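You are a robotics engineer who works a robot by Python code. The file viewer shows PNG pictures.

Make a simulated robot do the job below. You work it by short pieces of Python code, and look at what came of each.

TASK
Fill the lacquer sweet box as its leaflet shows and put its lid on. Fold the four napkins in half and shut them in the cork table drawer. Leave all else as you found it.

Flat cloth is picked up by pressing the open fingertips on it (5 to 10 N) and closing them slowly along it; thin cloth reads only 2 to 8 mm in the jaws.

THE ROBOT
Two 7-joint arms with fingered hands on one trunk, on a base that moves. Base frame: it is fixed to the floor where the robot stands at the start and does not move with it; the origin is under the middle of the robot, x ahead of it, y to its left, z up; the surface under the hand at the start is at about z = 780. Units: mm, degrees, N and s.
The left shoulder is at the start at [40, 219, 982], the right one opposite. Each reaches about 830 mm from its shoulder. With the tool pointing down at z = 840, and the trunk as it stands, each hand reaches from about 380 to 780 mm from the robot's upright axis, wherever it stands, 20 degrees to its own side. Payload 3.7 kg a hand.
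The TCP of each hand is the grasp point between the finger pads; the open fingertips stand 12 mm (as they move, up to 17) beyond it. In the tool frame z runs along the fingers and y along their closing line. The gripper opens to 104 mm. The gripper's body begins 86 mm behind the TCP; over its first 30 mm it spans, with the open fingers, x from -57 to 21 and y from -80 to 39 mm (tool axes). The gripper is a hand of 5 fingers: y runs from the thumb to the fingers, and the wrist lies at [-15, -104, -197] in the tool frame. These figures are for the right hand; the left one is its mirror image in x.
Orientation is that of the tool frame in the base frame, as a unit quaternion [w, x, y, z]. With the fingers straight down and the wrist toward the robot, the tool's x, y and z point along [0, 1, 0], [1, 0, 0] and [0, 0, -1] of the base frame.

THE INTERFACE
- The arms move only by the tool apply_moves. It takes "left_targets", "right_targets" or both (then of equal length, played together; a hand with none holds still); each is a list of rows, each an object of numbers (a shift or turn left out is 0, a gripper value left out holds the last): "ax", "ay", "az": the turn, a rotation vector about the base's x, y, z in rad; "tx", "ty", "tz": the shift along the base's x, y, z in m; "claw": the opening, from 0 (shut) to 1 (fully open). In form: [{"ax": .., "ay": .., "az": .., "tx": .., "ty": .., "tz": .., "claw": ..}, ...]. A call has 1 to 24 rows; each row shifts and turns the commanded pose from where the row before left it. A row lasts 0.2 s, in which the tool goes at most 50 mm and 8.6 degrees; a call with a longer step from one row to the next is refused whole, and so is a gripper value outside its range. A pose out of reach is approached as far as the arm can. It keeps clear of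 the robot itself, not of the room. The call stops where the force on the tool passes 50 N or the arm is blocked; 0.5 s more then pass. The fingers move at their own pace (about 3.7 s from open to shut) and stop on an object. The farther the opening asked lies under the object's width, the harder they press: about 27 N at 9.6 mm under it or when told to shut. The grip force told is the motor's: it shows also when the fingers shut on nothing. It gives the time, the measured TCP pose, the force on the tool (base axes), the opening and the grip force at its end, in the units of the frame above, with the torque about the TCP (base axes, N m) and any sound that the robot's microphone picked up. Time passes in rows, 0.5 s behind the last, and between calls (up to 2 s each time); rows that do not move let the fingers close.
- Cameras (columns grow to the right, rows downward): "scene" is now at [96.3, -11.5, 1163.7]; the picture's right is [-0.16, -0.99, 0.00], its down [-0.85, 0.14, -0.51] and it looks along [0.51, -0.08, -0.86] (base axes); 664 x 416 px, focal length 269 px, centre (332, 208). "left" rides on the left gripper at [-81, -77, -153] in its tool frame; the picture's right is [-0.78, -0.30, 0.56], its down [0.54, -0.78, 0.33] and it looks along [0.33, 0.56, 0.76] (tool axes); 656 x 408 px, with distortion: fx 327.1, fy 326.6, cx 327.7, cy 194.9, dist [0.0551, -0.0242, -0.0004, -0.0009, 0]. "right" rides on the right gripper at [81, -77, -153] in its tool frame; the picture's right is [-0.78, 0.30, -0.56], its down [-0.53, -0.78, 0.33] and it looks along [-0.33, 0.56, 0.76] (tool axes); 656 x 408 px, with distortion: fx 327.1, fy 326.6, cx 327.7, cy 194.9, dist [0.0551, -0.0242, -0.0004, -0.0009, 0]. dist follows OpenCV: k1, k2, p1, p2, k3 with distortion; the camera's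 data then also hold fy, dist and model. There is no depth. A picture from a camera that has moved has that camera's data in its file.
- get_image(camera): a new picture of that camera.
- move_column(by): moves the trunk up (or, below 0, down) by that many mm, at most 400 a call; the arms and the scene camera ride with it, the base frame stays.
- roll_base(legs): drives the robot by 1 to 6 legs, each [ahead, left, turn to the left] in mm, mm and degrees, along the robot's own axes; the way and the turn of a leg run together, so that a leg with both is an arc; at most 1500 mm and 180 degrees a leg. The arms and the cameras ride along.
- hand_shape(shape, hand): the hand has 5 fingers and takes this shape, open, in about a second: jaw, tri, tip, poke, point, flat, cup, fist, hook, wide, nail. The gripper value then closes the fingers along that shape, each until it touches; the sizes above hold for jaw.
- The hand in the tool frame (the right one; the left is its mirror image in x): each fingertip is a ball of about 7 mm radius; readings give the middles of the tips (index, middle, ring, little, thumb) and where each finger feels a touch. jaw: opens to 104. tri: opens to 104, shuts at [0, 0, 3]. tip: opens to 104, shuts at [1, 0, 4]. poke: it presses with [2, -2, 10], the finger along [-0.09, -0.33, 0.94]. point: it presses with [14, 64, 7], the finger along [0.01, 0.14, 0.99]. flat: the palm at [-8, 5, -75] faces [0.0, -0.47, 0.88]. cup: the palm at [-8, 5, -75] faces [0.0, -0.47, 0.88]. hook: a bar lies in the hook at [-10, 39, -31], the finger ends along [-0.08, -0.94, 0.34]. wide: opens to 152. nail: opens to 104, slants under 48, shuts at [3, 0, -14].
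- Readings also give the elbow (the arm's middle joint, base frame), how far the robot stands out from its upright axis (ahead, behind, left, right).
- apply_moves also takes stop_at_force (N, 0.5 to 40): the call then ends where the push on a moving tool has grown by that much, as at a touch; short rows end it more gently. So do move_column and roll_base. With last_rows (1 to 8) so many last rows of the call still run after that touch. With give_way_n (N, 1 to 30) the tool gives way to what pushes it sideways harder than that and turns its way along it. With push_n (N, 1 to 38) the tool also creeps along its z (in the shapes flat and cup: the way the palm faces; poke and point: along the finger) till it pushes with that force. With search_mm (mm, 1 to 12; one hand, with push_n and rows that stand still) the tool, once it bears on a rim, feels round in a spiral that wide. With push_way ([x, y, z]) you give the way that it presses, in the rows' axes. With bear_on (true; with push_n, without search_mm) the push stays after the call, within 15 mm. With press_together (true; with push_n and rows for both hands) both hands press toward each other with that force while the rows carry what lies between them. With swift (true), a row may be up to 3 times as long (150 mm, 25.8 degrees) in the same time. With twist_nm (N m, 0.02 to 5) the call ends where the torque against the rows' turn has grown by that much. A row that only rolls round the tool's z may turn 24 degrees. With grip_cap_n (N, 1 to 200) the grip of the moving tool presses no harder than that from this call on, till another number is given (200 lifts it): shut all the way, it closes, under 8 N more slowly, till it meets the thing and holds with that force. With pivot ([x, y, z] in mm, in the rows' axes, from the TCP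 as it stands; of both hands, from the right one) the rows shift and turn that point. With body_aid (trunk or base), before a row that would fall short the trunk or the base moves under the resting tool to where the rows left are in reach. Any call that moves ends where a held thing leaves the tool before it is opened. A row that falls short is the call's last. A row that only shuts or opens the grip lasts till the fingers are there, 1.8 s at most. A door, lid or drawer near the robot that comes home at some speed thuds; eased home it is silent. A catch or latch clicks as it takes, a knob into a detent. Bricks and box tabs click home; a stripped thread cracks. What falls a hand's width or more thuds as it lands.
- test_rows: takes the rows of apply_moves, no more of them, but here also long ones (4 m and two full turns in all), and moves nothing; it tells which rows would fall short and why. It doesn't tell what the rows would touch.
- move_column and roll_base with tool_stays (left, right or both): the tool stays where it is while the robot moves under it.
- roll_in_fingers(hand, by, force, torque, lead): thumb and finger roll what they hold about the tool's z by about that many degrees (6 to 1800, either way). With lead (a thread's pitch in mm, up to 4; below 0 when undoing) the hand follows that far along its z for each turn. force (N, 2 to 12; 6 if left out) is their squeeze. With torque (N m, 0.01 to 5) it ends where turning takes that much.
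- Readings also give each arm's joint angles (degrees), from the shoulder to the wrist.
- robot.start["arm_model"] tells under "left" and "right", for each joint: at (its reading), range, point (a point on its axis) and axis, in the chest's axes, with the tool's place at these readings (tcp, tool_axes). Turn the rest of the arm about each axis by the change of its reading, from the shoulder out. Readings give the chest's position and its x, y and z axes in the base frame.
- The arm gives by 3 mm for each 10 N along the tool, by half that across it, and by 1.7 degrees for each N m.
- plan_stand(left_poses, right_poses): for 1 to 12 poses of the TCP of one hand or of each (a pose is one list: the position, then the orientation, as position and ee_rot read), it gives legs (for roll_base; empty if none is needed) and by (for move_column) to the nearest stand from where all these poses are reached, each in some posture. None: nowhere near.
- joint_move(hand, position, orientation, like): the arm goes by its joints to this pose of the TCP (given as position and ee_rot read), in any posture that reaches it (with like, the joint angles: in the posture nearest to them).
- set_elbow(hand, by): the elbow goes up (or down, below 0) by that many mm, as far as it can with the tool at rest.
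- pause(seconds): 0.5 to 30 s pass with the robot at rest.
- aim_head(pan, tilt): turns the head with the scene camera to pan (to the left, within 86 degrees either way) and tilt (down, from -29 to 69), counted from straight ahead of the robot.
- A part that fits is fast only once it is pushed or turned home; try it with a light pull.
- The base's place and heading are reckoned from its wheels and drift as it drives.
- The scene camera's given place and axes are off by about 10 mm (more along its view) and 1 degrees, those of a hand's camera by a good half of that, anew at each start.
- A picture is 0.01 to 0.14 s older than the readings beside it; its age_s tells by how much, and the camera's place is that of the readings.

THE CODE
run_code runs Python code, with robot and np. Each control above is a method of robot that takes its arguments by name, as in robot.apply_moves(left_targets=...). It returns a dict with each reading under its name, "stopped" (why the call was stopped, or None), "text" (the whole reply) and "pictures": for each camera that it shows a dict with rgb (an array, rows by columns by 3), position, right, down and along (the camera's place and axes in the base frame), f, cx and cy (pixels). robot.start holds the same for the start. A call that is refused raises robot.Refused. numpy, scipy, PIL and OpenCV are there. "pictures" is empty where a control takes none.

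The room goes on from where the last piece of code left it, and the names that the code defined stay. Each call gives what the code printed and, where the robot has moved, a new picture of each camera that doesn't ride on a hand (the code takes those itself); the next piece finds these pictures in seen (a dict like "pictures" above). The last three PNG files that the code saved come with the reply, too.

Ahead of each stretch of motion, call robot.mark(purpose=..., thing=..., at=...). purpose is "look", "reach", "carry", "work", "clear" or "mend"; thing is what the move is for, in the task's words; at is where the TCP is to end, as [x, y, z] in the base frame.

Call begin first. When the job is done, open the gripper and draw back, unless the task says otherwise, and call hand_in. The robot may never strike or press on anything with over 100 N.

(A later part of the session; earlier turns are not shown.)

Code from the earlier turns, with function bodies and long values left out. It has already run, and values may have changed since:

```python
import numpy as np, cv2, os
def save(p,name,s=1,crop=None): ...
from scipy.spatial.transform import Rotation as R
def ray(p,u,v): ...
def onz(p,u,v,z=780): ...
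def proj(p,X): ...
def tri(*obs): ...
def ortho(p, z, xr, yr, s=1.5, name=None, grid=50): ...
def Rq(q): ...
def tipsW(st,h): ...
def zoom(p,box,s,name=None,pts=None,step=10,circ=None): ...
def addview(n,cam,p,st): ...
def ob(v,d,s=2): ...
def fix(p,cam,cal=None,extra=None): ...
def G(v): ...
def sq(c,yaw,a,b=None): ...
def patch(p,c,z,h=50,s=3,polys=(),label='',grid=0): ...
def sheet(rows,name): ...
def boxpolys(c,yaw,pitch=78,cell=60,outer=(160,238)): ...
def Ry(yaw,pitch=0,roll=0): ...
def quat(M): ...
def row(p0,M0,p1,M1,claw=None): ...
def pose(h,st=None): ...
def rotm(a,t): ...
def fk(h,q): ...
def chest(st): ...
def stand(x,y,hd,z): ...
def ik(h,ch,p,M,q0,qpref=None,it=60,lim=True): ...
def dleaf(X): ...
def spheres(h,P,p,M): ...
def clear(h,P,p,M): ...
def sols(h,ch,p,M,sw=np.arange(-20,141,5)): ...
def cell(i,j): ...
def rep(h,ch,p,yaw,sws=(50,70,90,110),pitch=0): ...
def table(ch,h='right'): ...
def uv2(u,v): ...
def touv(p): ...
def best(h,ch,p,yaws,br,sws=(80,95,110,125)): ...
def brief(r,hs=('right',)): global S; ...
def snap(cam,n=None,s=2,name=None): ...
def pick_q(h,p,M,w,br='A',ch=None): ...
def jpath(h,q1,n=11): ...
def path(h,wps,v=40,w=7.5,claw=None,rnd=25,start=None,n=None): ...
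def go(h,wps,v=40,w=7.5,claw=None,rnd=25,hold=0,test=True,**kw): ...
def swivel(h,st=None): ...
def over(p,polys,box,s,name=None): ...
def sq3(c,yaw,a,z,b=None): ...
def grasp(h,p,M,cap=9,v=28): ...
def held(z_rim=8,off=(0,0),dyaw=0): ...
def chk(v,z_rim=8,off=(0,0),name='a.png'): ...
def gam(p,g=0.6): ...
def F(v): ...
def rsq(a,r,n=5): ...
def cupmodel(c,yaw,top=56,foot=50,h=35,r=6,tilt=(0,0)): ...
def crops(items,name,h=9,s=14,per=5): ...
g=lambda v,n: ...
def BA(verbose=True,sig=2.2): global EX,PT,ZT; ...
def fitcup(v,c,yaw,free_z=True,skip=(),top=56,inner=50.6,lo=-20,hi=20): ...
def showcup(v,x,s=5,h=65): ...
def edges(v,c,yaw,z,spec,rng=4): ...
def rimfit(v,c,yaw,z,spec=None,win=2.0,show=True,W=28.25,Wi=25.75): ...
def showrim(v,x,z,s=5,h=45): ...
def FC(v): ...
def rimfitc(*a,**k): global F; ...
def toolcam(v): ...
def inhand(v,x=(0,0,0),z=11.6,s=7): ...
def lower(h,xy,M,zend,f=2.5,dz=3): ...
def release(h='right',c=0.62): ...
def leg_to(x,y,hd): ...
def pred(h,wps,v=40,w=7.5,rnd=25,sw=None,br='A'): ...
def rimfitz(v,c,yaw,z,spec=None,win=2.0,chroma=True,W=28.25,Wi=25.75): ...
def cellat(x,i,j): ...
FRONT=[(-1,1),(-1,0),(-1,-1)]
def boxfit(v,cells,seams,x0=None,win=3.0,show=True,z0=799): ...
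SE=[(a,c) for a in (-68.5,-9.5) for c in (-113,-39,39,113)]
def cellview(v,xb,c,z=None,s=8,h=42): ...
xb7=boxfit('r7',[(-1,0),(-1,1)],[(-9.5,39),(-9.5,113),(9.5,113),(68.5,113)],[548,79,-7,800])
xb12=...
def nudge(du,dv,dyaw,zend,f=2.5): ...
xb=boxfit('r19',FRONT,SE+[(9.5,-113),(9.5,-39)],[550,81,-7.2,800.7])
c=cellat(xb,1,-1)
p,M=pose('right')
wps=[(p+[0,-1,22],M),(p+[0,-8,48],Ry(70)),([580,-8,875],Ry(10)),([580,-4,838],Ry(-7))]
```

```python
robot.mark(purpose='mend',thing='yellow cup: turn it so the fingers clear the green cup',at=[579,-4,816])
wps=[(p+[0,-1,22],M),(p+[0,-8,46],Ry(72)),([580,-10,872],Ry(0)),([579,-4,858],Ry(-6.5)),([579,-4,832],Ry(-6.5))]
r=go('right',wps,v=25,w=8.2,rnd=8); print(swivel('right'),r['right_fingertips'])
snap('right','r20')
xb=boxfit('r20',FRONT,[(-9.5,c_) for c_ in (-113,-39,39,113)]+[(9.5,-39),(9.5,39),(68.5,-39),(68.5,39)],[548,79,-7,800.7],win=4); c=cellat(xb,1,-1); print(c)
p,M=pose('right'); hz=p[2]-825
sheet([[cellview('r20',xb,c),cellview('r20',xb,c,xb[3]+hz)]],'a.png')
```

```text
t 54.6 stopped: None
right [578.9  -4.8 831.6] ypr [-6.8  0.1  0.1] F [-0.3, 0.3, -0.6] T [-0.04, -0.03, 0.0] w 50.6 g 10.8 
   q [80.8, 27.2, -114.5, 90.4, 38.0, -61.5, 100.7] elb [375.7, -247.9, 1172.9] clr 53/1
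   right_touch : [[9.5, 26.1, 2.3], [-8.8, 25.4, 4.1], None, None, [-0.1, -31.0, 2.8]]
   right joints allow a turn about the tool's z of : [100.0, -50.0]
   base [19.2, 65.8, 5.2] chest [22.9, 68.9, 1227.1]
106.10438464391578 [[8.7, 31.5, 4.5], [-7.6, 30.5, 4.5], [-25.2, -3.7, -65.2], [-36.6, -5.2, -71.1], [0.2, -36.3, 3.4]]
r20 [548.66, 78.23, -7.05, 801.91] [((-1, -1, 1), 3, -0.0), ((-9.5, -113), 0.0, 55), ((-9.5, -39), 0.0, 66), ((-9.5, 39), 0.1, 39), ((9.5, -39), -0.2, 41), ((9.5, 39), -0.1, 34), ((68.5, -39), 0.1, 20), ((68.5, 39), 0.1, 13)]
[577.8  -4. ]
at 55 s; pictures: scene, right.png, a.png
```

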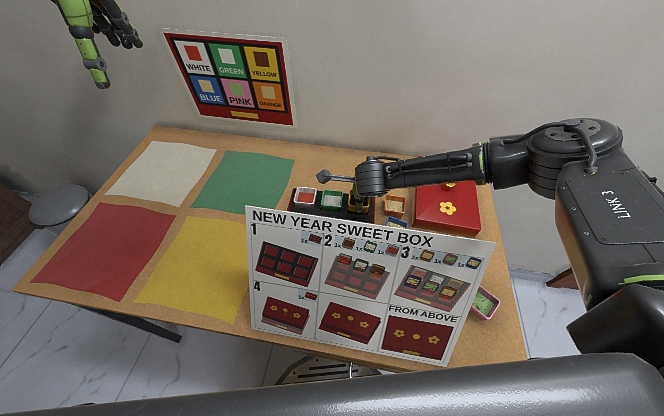

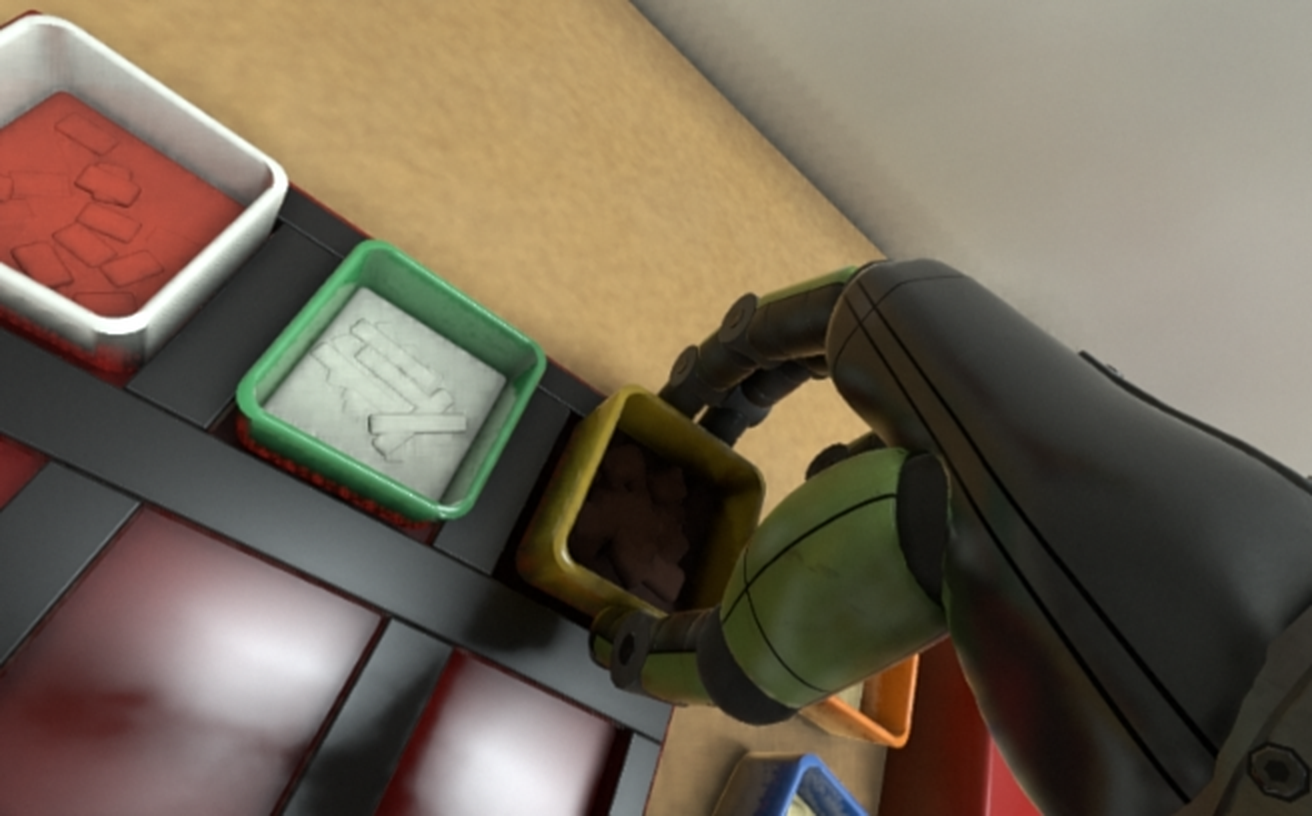

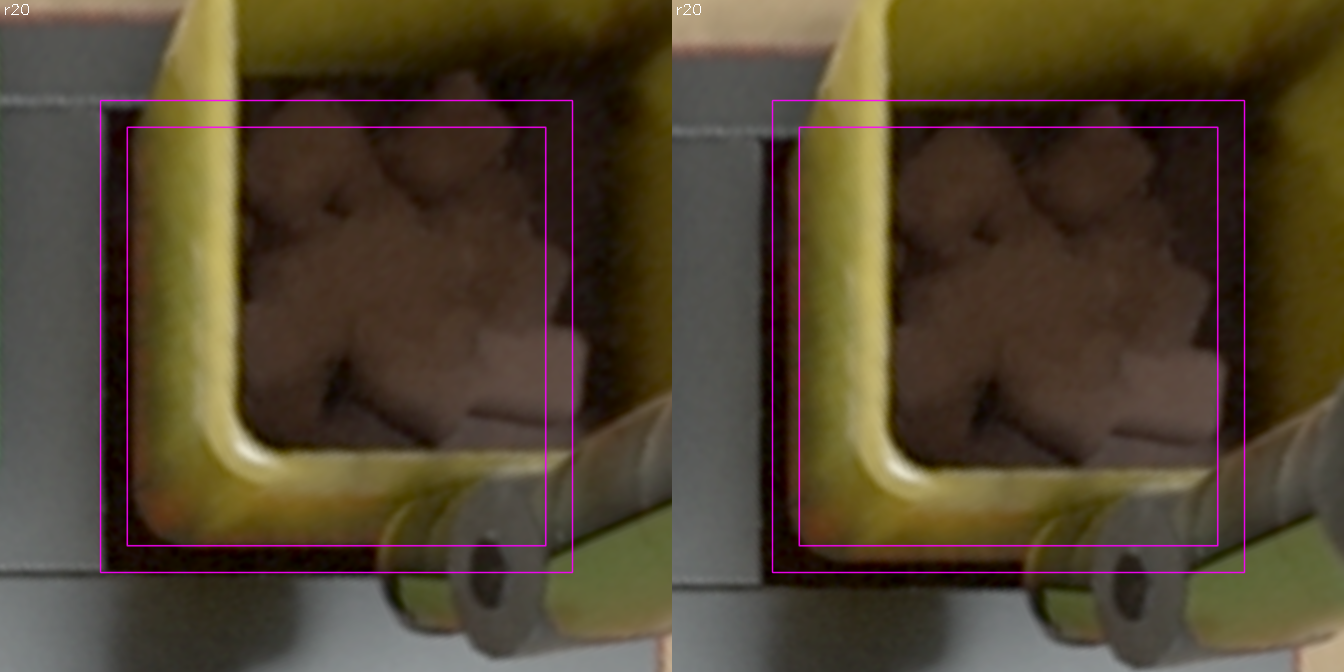

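```python
robot.mark(purpose='carry',thing='yellow cup into the back right cell',at=[579.5,-5.3,817])
r=lower('right',[579.5,-5.3],Ry(-6.7),812,dz=1)
snap('right','r21');
```

```text
t 56.6 stopped: stopped in row 8 (right hand): the force on the tool changed by as much as was asked; the commanded pose now lies on the row's line, as far along as the tool got
right [578.8  -4.5 817.2] ypr [-6.6  0.1  0.1] F [-0.5, 0.1, 0.7] T [-0.01, -0.04, 0.01] w 50.8 g 11.1 
   q [78.8, 26.5, -114.5, 88.4, 36.5, -60.4, 100.9] elb [375.0, -244.0, 1163.1] clr 47/1
   right_touch : [[9.6, 26.3, 2.8], [-9.3, 26.4, 3.4], None, None, [0.0, -30.8, 3.0]]
   right joints allow a turn about the tool's z of : [100.0, -50.0]
   stopped in row 8 (right hand) : the force on the tool changed by as much as was asked; the commanded pose now lies on the row's line, as far along as the tool got
   base [19.2, 65.8, 5.2] chest [22.4, 69.0, 1227.1]
at 57 s; pictures: scene, right.png
```

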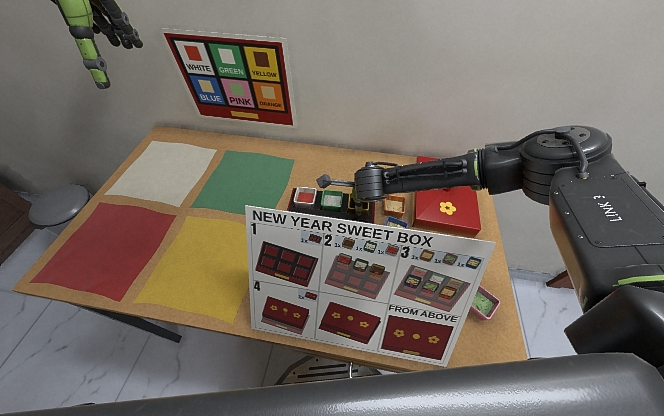

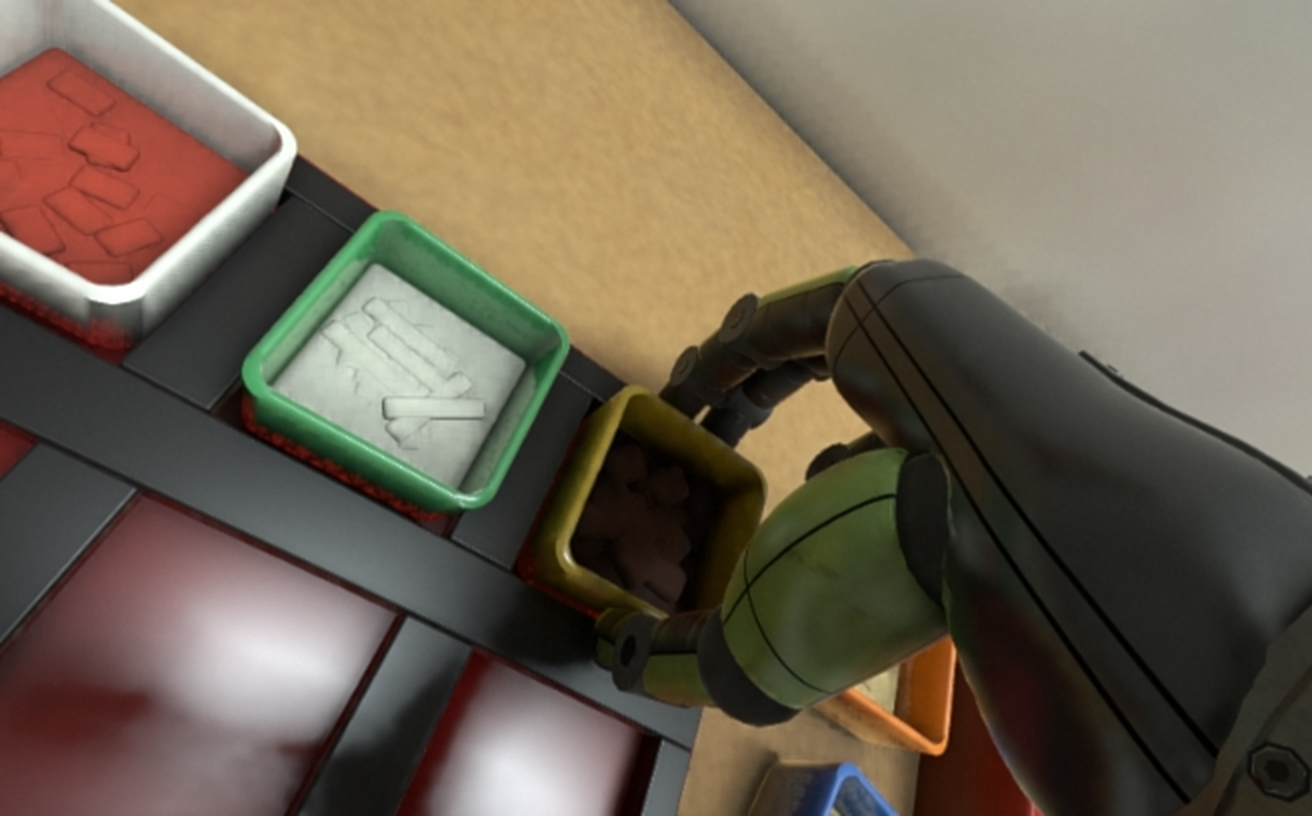

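```python
xo=rimfitz('r14',[572,-110],-10,818,win=3); xbl=rimfitz('r14',[492,-100],-26,818,win=3)
robot.mark(purpose='clear',thing='yellow cup',at=[579,-5,870])
release()
robot.mark(purpose='reach',thing='orange cup of sweets',at=[573,-107,812])
p,M=pose('right')
wps=[(p+[0,0,45],Ry(-5)),([578,-70,880],Ry(50)),([574,-106,862],Ry(80))]
if pred('right',wps,w=8.2,rnd=15)>30:
    r=go('right',wps,w=8.2,rnd=15,claw=lambda t:0.62 if t<0.2 else 0.65); print(swivel('right'))
    snap('right','r22')
    xo=rimfitz('r22',[574,-107],-10,817,win=3); xo=rimfitz('r22',xo[:2],xo[2],817,win=1.5)
    sheet([[showrim('r22',xo[:3],xo[3],5,70)]],'a.png')
```

```text
r14 [572.96, -106.22, -10.71, 817.34] [(0, 10, 0.2), (1, 10, -0.2), (2, 10, 0.2), (3, 10, -0.7)]
r14 [491.22, -101.29, -25.42, 818.34] [(0, 10, 0.7), (1, 10, -0.1), (2, 10, 0.0), (3, 0, None)]
t 58.3 stopped: None
right [578.8  -4.6 816.9] ypr [-6.6  0.1  0.1] F [-0.3, 0.2, 0.2] T [-0.03, -0.03, 0.0] w 64.5 g 0.1 
   q [78.8, 26.5, -114.5, 88.4, 36.5, -60.4, 100.9] elb [375.0, -244.0, 1163.1] clr 47/1
   left_mean force : [-0.12, -0.23, 0.07]
   right_mean force : [-0.36, 0.14, 0.38]
   right joints allow a turn about the tool's z of : [100.0, -50.0]
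   base [19.2, 65.8, 5.2] chest [22.6, 69.1, 1227.1]
clearance [(41, 56), (54, 67), (55, 71), (56, 75), (59, 78), (64, 82), (71, 82), (79, 84), (86, 88), (91, 94), (95, 102), (97, 112), (98, 112)]
t 61.4 stopped: None
right [ 574.9 -106.6  862.7] ypr [80.2 -0.3  0. ] F [-0.1, 0.2, 0.2] T [-0.05, -0.01, -0.01] w 67.6 g 0.0 
   q [76.4, 46.2, -99.2, 71.1, 124.1, -48.7, -68.7] elb [325.1, -340.0, 1166.9] clr 107/1
   right joints allow a turn about the tool's z of : [30.0, -60.0]
   base [19.2, 65.8, 5.2] chest [22.7, 68.2, 1224.4]
100.67819747107814
r22 [567.76, -110.65, -9.01, 827.86] [(0, 9, 0.9), (1, 8, -1.3), (2, 10, 0.1), (3, 10, -1.1)]
r22 [567.87, -108.41, -11.41, 817.47] [(0, 8, -0.7), (1, 8, 0.3), (2, 6, -0.1), (3, 9, 0.1)]
at 61 s; pictures: scene, right.png, a.png
```

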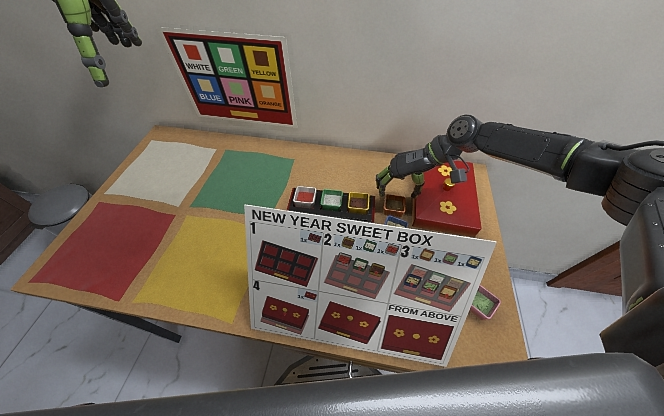

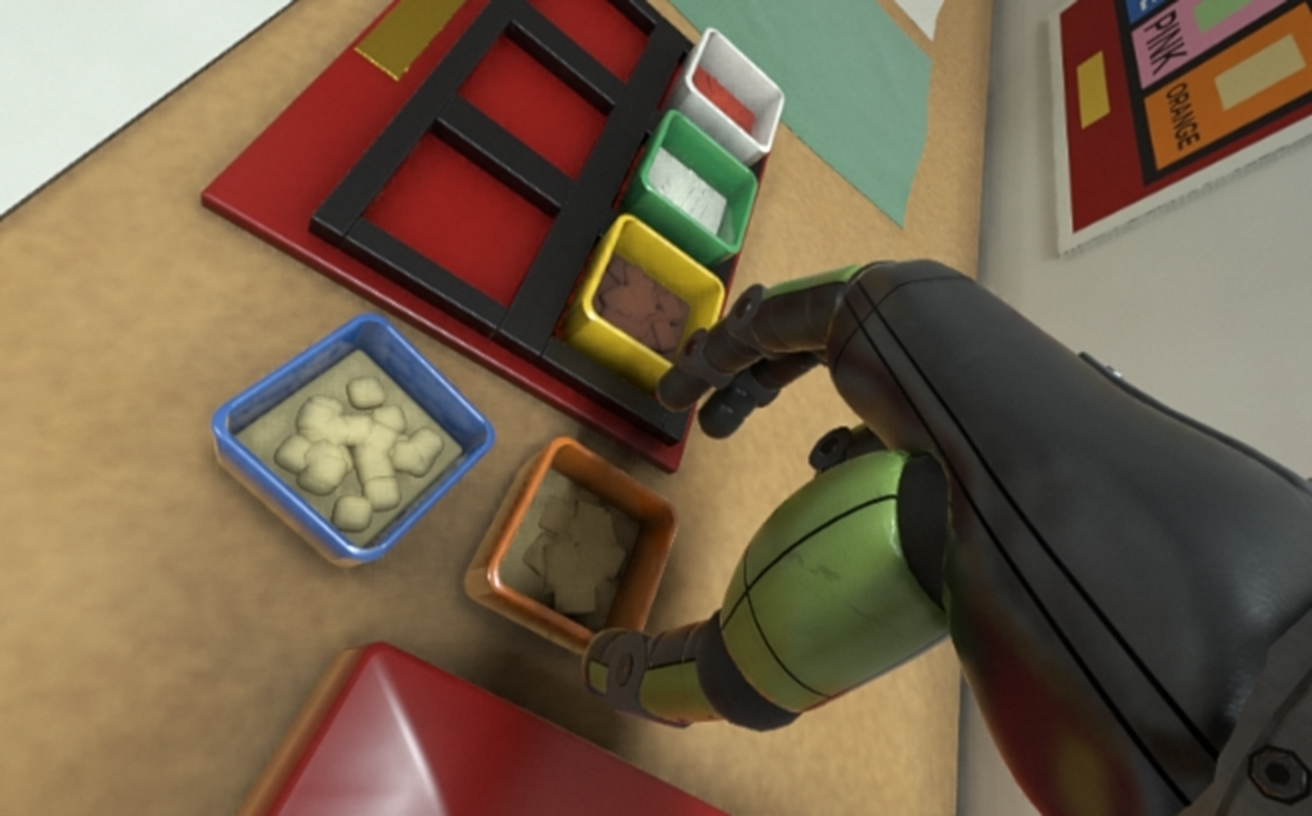

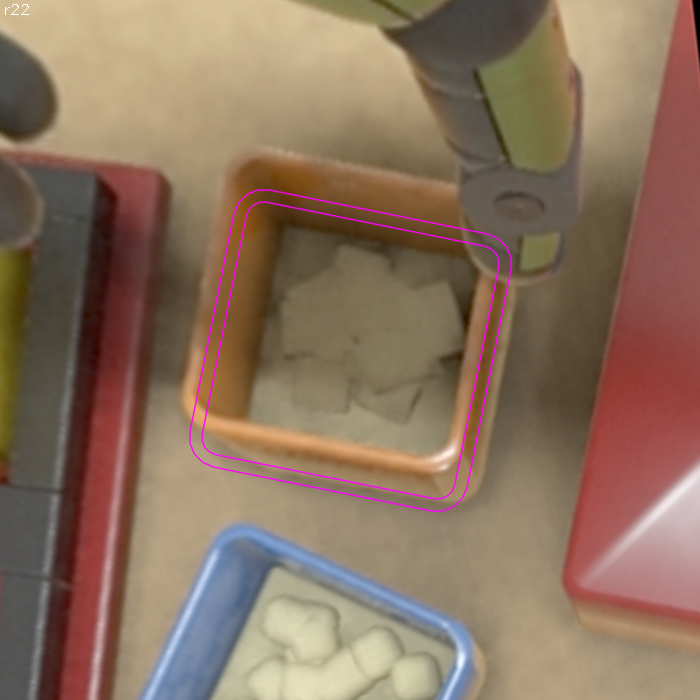

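```python
xo=rimfitz('r22',[576,-106.7],-10.7,817,{0:(0,20),1:(-20,20),2:(-20,20),3:(-20,10)},win=1.2,chroma=False)
xbl=rimfitz('r22',[494,-99],-25.4,817,win=2.5)
sheet([[showrim('r22',xo[:3],xo[3],6),showrim('r22',xbl[:3],xbl[3],6)]],'a.png')
```

```text
r22 [575.81, -106.71, -10.99, 817.6] [(0, 5, -0.2), (1, 10, 0.1), (2, 10, -0.1), (3, 7, 0.0)]
r22 [510.78, -110.51, -21.24, 831.52] [(0, 9, 0.6), (1, 10, 0.1), (2, 9, 0.0), (3, 9, -0.1)]
at 61 s; pictures: a.png
```

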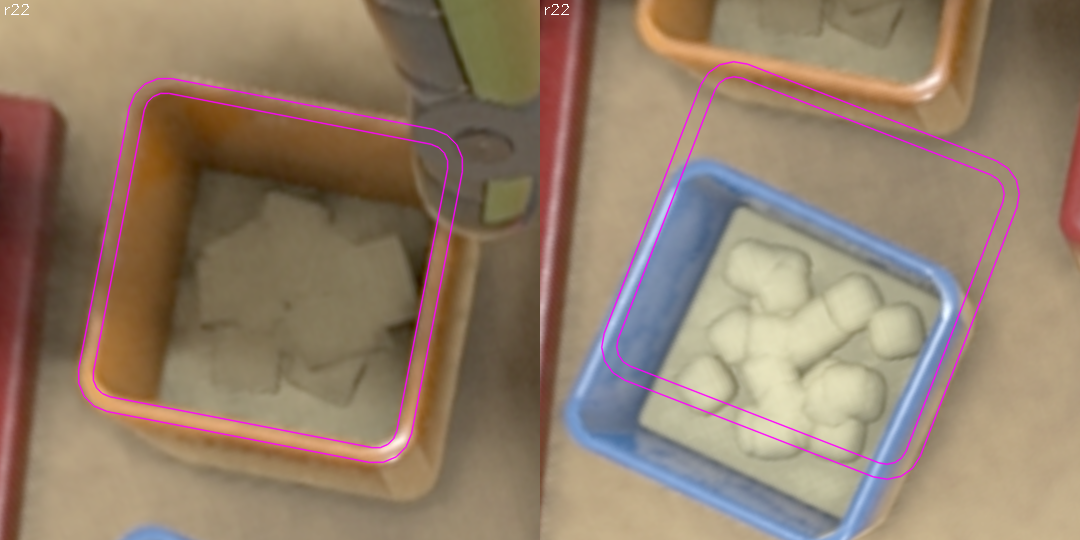

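```python
r=grasp('right',[576.0,-105.5,811],Ry(79),cap=11)
assert r['right_width']>45 and r['right_finger_force']>5
robot.mark(purpose='carry',thing='orange cup into the front right cell',at=[501,8,817])
p,M=pose('right')
wps=[(p+[0,0,56],M),([501,6,868],Ry(83)),([501.3,8.5,830],Ry(83))]
if pred('right',wps,v=30,rnd=15)>30:
    r=go('right',wps,v=30,rnd=15); print(swivel('right'),r['right_fingertips'])
    snap('right','r23')
    xb=boxfit('r23',FRONT,SE+[(9.5,-113),(9.5,-39)],[549.5,80,-7.1,799.7]); c=cellat(xb,-1,-1); print(c)
    p,M=pose('right'); hz=p[2]-(xb[3]+32.7-6.6); print(hz)
    sheet([[cellview('r23',xb,c),cellview('r23',xb,c,xb[3]+hz)],[inhand('r23',(-1.2,0,0),6.6,672/90)]],'a.png')
```

```text
t 64.4 stopped: None
right [ 575.9 -105.8  810.2] ypr [79.2  0.4  0.1] F [-0.2, 0.1, 0.2] T [-0.03, -0.04, 0.0] w 50.6 g 11.2 
   q [70.4, 42.1, -99.1, 64.0, 125.9, -45.4, -73.9] elb [330.0, -322.0, 1140.9] clr 83/1
   left_mean force : [-0.28, 0.03, -0.06]
   right_mean force : [-0.21, 0.15, 0.15]
   right_touch : [[9.3, 27.6, 3.7], [-7.1, 26.9, 3.3], None, None, [0.0, -29.9, 2.5]]
   right joints allow a turn about the tool's z of : [20.0, -40.0]
   base [19.2, 65.8, 5.2] chest [22.8, 68.3, 1226.6]
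[[8.6, 32.2, 3.8], [-8.3, 32.2, 4.0], [-25.6, -4.8, -64.7], [-37.7, -5.3, -69.6], [-0.7, -34.9, 3.1]]
clearance [(77, 90), (90, 103), (91, 107), (84, 90), (72, 72), (54, 54), (38, 38), (42, 42), (39, 49)]
t 66.6 stopped: None
right [501.2   9.9 830.6] ypr [82.5  0.   0.3] F [-0.3, 0.2, -0.5] T [-0.05, -0.05, -0.01] w 50.8 g 10.9 
   q [78.4, 38.9, -110.1, 88.0, 109.5, -31.2, -44.7] elb [347.9, -306.0, 1167.0] clr 49/3
   right_touch : [[8.4, 27.5, 4.4], [-7.9, 26.7, 3.8], None, None, [0.8, -30.0, 2.3]]
   right joints allow a turn about the tool's z of : [10.0, -140.0]
   base [19.2, 65.8, 5.2] chest [23.1, 68.7, 1225.4]
104.92410762172673 [[8.6, 32.2, 3.8], [-8.3, 32.2, 4.0], [-24.4, -3.3, -65.6], [-37.5, -5.5, -69.7], [-0.6, -34.5, 3.3]]
r23 [549.91, 80.44, -7.0, 799.8] [((-1, 1, 2), 6, 0.2), ((-1, 1, 3), 6, 0.3), ((-1, 0, 2), 6, 0.5), ((-1, 0, 3), 1, 0.1), ((-1, -1, 2), 6, -0.1), ((-1, -1, 3), 6, -0.2), ((-68.5, -113), -0.4, 31), ((-68.5, -39), -0.2, 10), ((-68.5, 39), -0.1, 5), ((-68.5, 113), 0.2, 4), ((-9.5, -113), 0.4, 2), ((-9.5, 113), 0.6, 4), ((9.5, -113), 1.1, 9)]
[501.7   7.8]
4.696286086044779
at 67 s; pictures: scene, right.png, a.png
```

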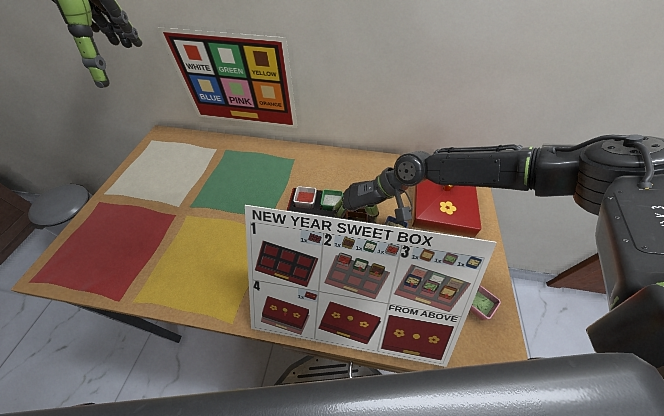

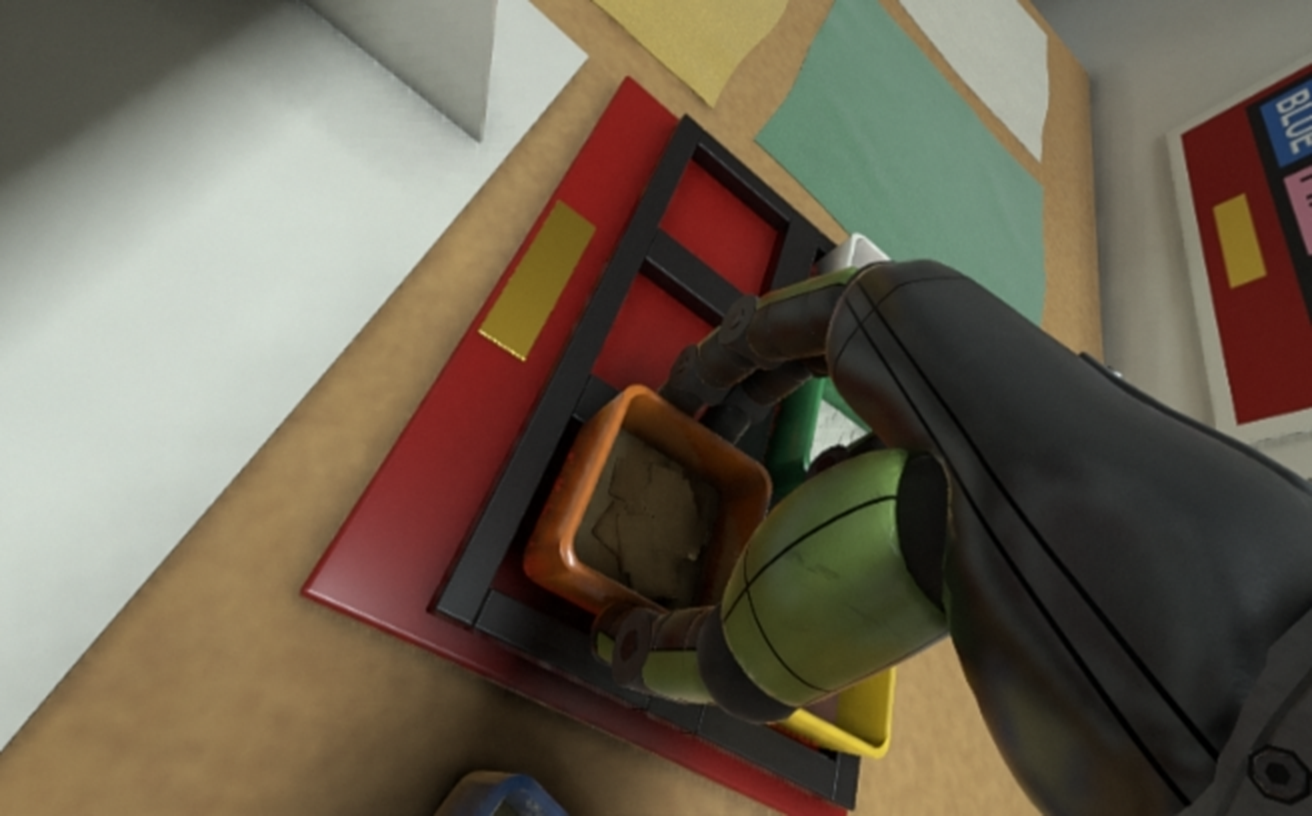

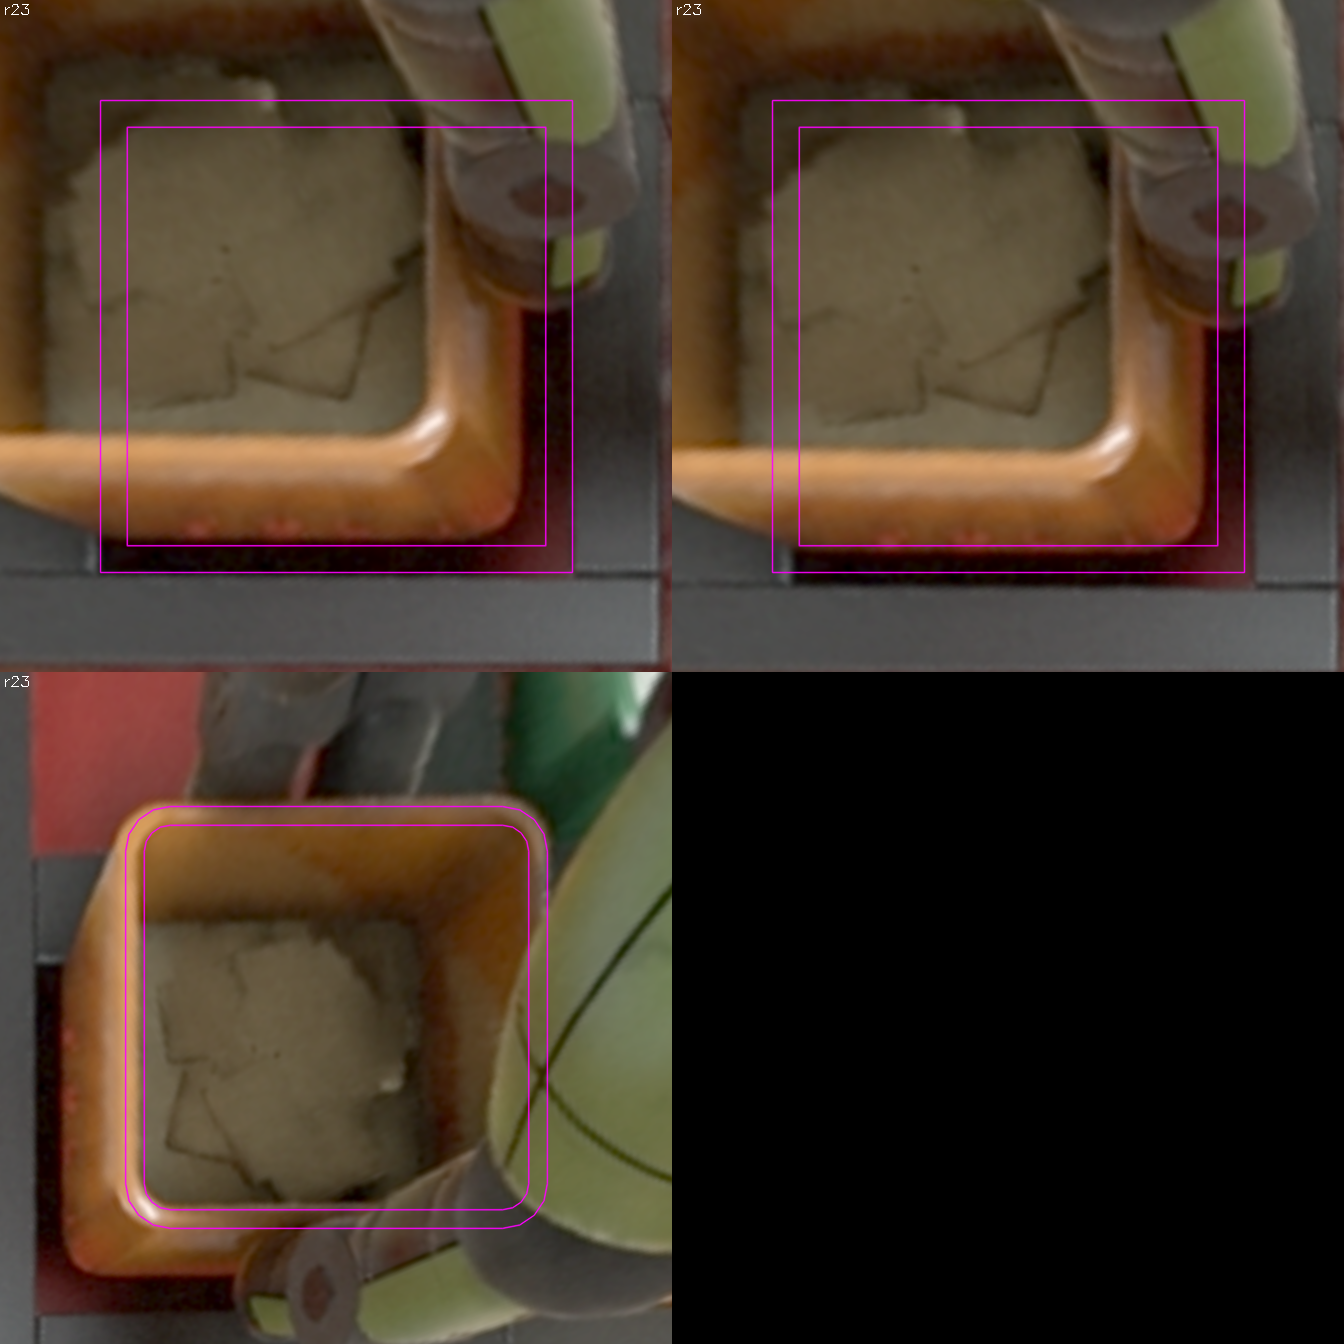

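```python
p,M=pose('right')
r=lower('right',p[:2]+[0.1,-1.8],M,811,dz=1)
snap('right','r24');
```

```text
t 68.5 stopped: stopped in row 7 (right hand): the force on the tool changed by as much as was asked; the commanded pose now lies on the row's line, as far along as the tool got
right [501.9   7.8 817.6] ypr [82.5  0.   0.2] F [-0.3, -0.3, 0.0] T [-0.05, -0.04, 0.0] w 50.8 g 10.8 
   q [76.3, 38.5, -109.3, 86.3, 109.5, -31.0, -46.3] elb [346.9, -305.1, 1157.9] clr 56/3
   right_touch : [[9.0, 26.5, 4.0], [-7.9, 26.9, 2.8], None, None, [-0.2, -29.6, 2.5]]
   right joints allow a turn about the tool's z of : [10.0, -140.0]
   stopped in row 7 (right hand) : the force on the tool changed by as much as was asked; the commanded pose now lies on the row's line, as far along as the tool got
   base [19.2, 65.8, 5.2] chest [23.1, 68.7, 1225.4]
at 69 s; pictures: scene, right.png
```

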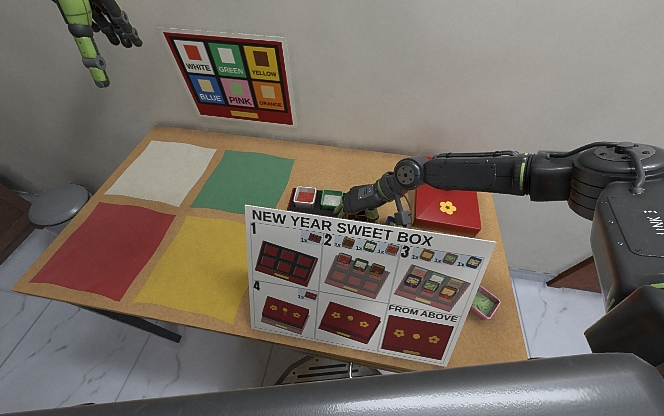

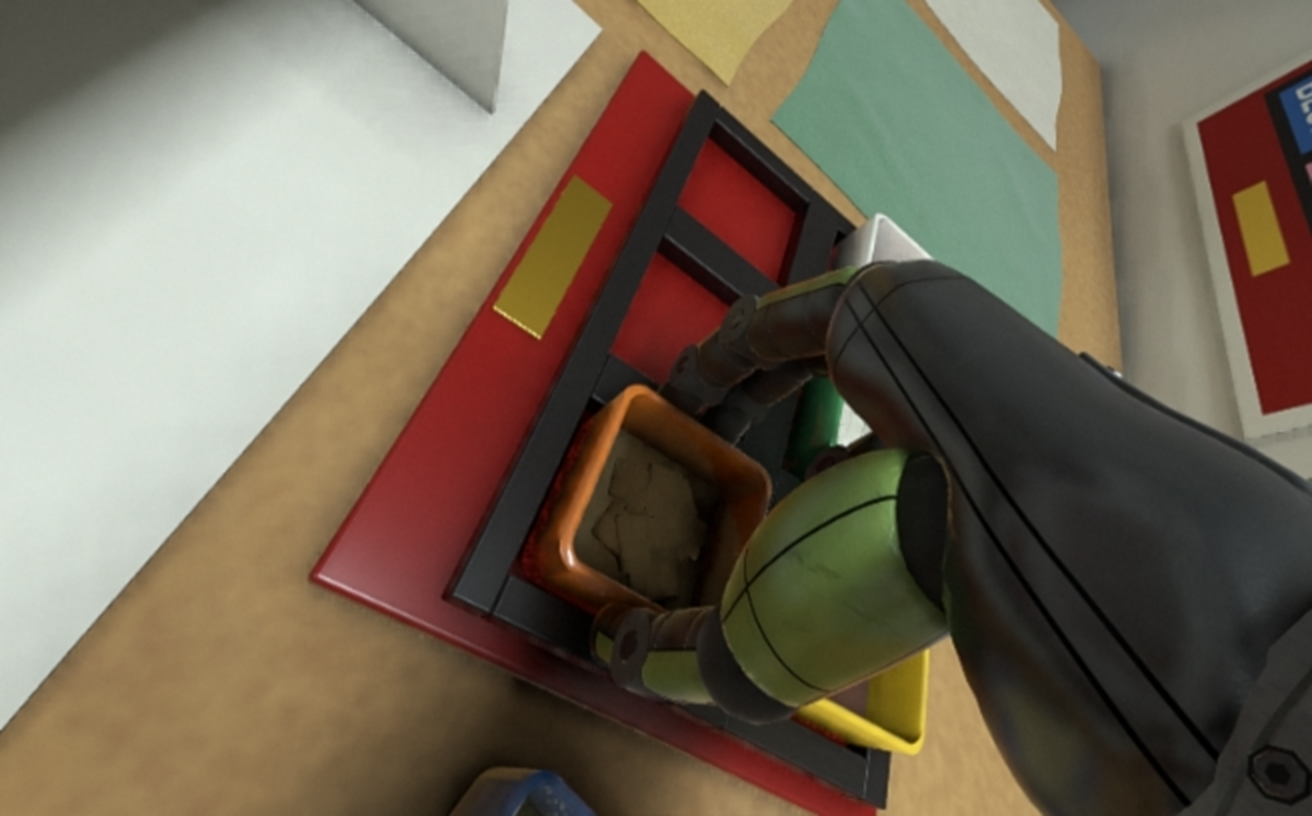

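```python
HULL=np.array([[x,y,z] for x in (-58,-35,-10,24) for y,z in ((62,-10),(70,-35),(62,-65),(40,-100),(-60,-20),(-68,-60))])
def hullclr(wps,**k):
    return [int(dleaf(p+HULL@M.T).min()) for p,M in path('right',wps,**k)[1]]
robot.mark(purpose='clear',thing='orange cup',at=[502,8,870])
release()
robot.mark(purpose='reach',thing='pink cup of sweets',at=[303,-268,809])
p,M=pose('right')
wps=[(p+[2,0,48],M),([505,-130,880],Ry(108)),([390,-275,872],Ry(135)),([305,-272,852],Ry(135))]
print(hullclr(wps,rnd=20))
if pred('right',wps,rnd=20)>30 and min(hullclr(wps,rnd=20))>8:
    r=go('right',wps,rnd=20,claw=lambda t:0.62 if t<0.2 else 0.68); print(swivel('right'))
    snap('right','r25')
    xp=rimfitz('r25',[303,-269],-44.5,814,win=2.5)
    sheet([[showrim('r25',xp[:3],xp[3],6)]],'a.png')
```

```text
t 69.8 stopped: None
right [501.6   7.4 817.6] ypr [82.5  0.   0.2] F [-0.2, 0.1, -0.1] T [-0.02, -0.03, 0.0] w 66.1 g 0.1 
   q [76.2, 38.6, -109.2, 86.3, 109.5, -31.0, -46.5] elb [346.2, -305.1, 1158.0] clr 56/1
   left_mean force : [-0.1, 0.01, 0.07]
   right_mean force : [-0.31, 0.24, -0.05]
   right joints allow a turn about the tool's z of : [10.0, -140.0]
   base [19.2, 65.8, 5.2] chest [22.7, 68.8, 1225.4]
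[154, 141, 139, 139, 140, 129, 112, 96, 82, 78, 65, 45, 33]
clearance [(47, 47), (40, 40), (55, 55), (73, 73), (92, 92), (101, 101), (110, 110), (117, 117), (104, 104), (96, 96), (80, 80), (61, 61), (52, 52)]
t 72.9 stopped: None
right [ 304.9 -272.4  852.1] ypr [135.   -0.2  -0.3] F [-0.3, 0.2, 0.0] T [-0.02, -0.03, 0.01] w 72.0 g 0.1 
   q [71.5, 82.6, -104.1, 105.4, 115.8, -73.3, -119.1] elb [164.0, -451.9, 1202.2] clr 53/2
   right joints allow a turn about the tool's z of : [80.0, -110.0]
   base [19.2, 65.8, 5.2] chest [21.3, 67.3, 1225.3]
110.33121147773728
r25 [302.78, -267.69, -45.49, 814.15] [(0, 10, -0.1), (1, 10, 0.1), (2, 10, -0.0), (3, 10, 0.2)]
at 73 s; pictures: scene, right.png, a.png
```

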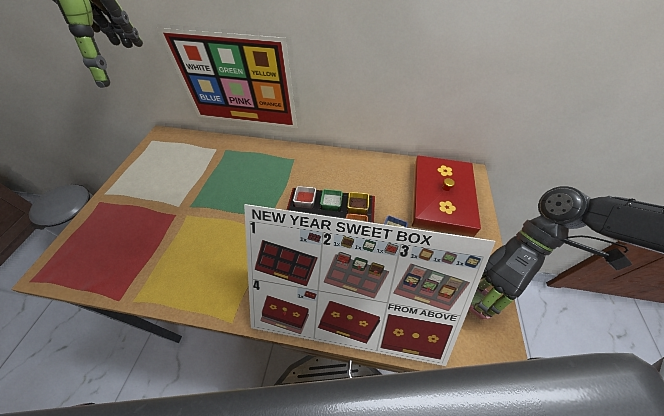

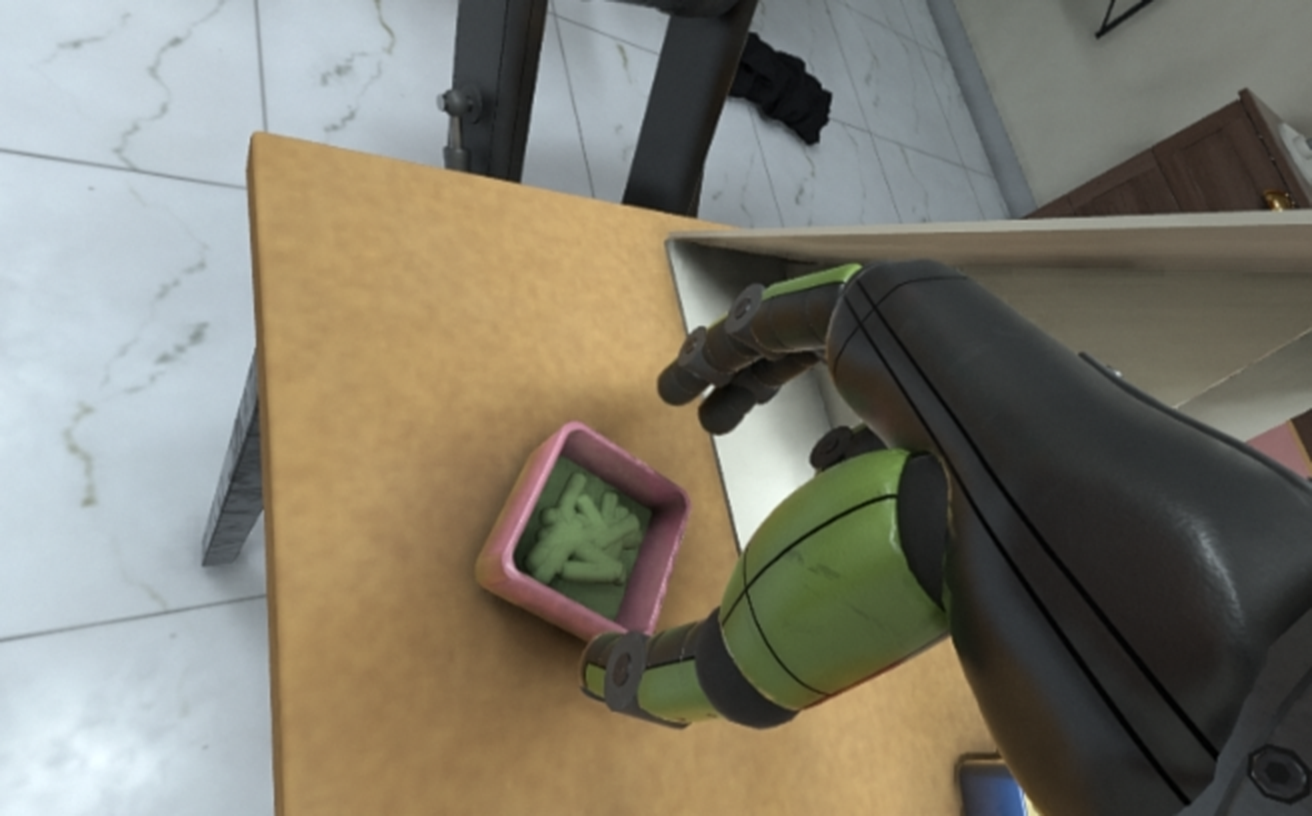

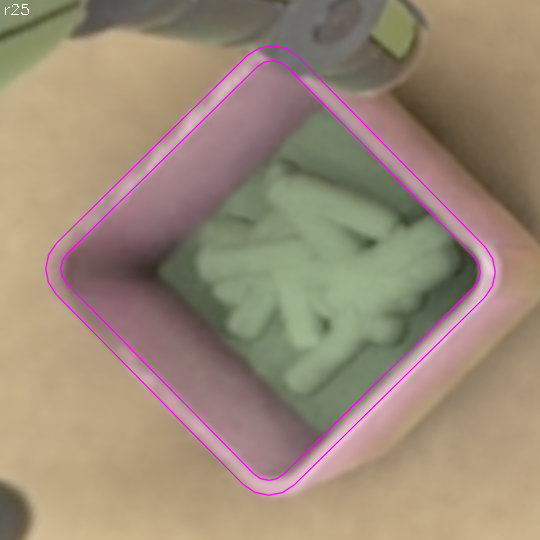

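```python
print('dark thing on floor',onz(F('r25'),367,44,0),onz(F('r25'),412,62,0),onz(F('r25'),375,18,0))
r=grasp('right',[302.0,-267.2,811],Ry(134.5),cap=11)
assert r['right_width']>45 and r['right_finger_force']>5
snap('right','r26',0)
robot.mark(purpose='carry',thing='pink cup into the front middle cell',at=[511,85,821])
p,M=pose('right')
wps=[(p+[4,-3,30],M),([395,-275,875],Ry(132)),([508,-130,882],Ry(105)),([512,84,875],Ry(83)),([511.3,86,833],Ry(83))]
print(hullclr(wps,rnd=15,v=36))
if pred('right',wps,v=36,rnd=15)>30 and min(hullclr(wps,rnd=15,v=36))>8:
    r=go('right',wps,v=36,rnd=15); print(swivel('right'),r['right_fingertips'])
    snap('right','r27')
    xb=boxfit('r27',[(-1,1),(-1,0)],[(-68.5,c_) for c_ in (-113,-39,39,113)]+[(-9.5,113),(-9.5,-113)],[549.7,80.5,-7.0,799.8]); c=cellat(xb,-1,0); print(c)
    p,M=pose('right'); hz=p[2]-(xb[3]+32.7-4.5); print(hz)
    sheet([[cellview('r27',xb,c),cellview('r27',xb,c,xb[3]+hz)],[inhand('r26',(-1.2,0,0),4.5,672/90),inhand('r27',(-1.2,0,0),4.5,672/90)]],'a.png')
```

```text
dark thing on floor [-704.2 1089.2    0. ] [-628.6 1465.4    0. ] [-908.  1262.6    0. ]
t 75.4 stopped: None
right [ 302.  -267.2  810.3] ypr [134.6  -0.    0.1] F [-0.3, 0.2, 0.1] T [-0.03, -0.05, 0.01] w 51.2 g 11.2 
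   q [66.4, 78.4, -105.7, 101.6, 115.1, -67.0, -120.9] elb [181.9, -445.1, 1188.0] clr 63/2
   left_mean force : [0.08, 0.1, -0.04]
   right_mean force : [-0.19, 0.18, 0.05]
   right_touch : [[7.6, 26.6, 2.9], [-10.0, 27.1, 2.5], None, None, [0.1, -30.1, 2.6]]
   right joints allow a turn about the tool's z of : [80.0, -130.0]
   base [19.2, 65.8, 5.2] chest [21.5, 67.3, 1225.3]
[[7.3, 31.7, 4.1], [-9.4, 32.1, 4.2], [-24.6, -7.4, -61.2], [-36.2, -8.5, -67.7], [0.5, -35.1, 3.0]]
[43, 49, 66, 79, 82, 92, 107, 123, 139, 142, 139, 137, 135, 133, 132, 143, 152]
clearance [(59, 59), (65, 65), (81, 81), (97, 97), (103, 103), (114, 114), (114, 114), (101, 101), (96, 96), (88, 88), (76, 76), (65, 65), (54, 54), (43, 43), (33, 33), (37, 37), (46, 46)]
t 80.0 stopped: None
right [511.9  85.5 832.7] ypr [83.1  0.4  0.1] F [-0.4, 0.4, -0.7] T [-0.06, -0.05, 0.0] w 51.2 g 11.2 
   q [79.2, 26.6, -110.5, 81.0, 107.0, -30.7, -36.7] elb [375.9, -244.1, 1165.0] clr 46/3
   right_touch : [[8.2, 27.1, 2.4], [-9.6, 27.4, 3.1], None, None, [0.2, -30.4, 2.6]]
   right joints allow a turn about the tool's z of : [0.0, -80.0]
   base [19.2, 65.8, 5.2] chest [22.9, 69.2, 1225.6]
104.18362890549254 [[7.3, 31.7, 4.1], [-9.4, 32.1, 4.2], [-25.2, -3.6, -66.3], [-37.2, -5.2, -71.0], [0.5, -35.1, 3.0]]
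r27 [550.45, 80.8, -7.02, 798.9] [((-1, 1, 2), 6, 0.3), ((-1, 1, 3), 1, -0.0), ((-1, 0, 2), 6, -0.1), ((-1, 0, 3), 4, 0.2), ((-68.5, -39), -0.2, 30), ((-68.5, 39), 0.0, 12), ((-68.5, 113), 0.2, 3)]
[511.7  85.6]
5.601012749859592
at 80 s; pictures: scene, right.png, a.png
```

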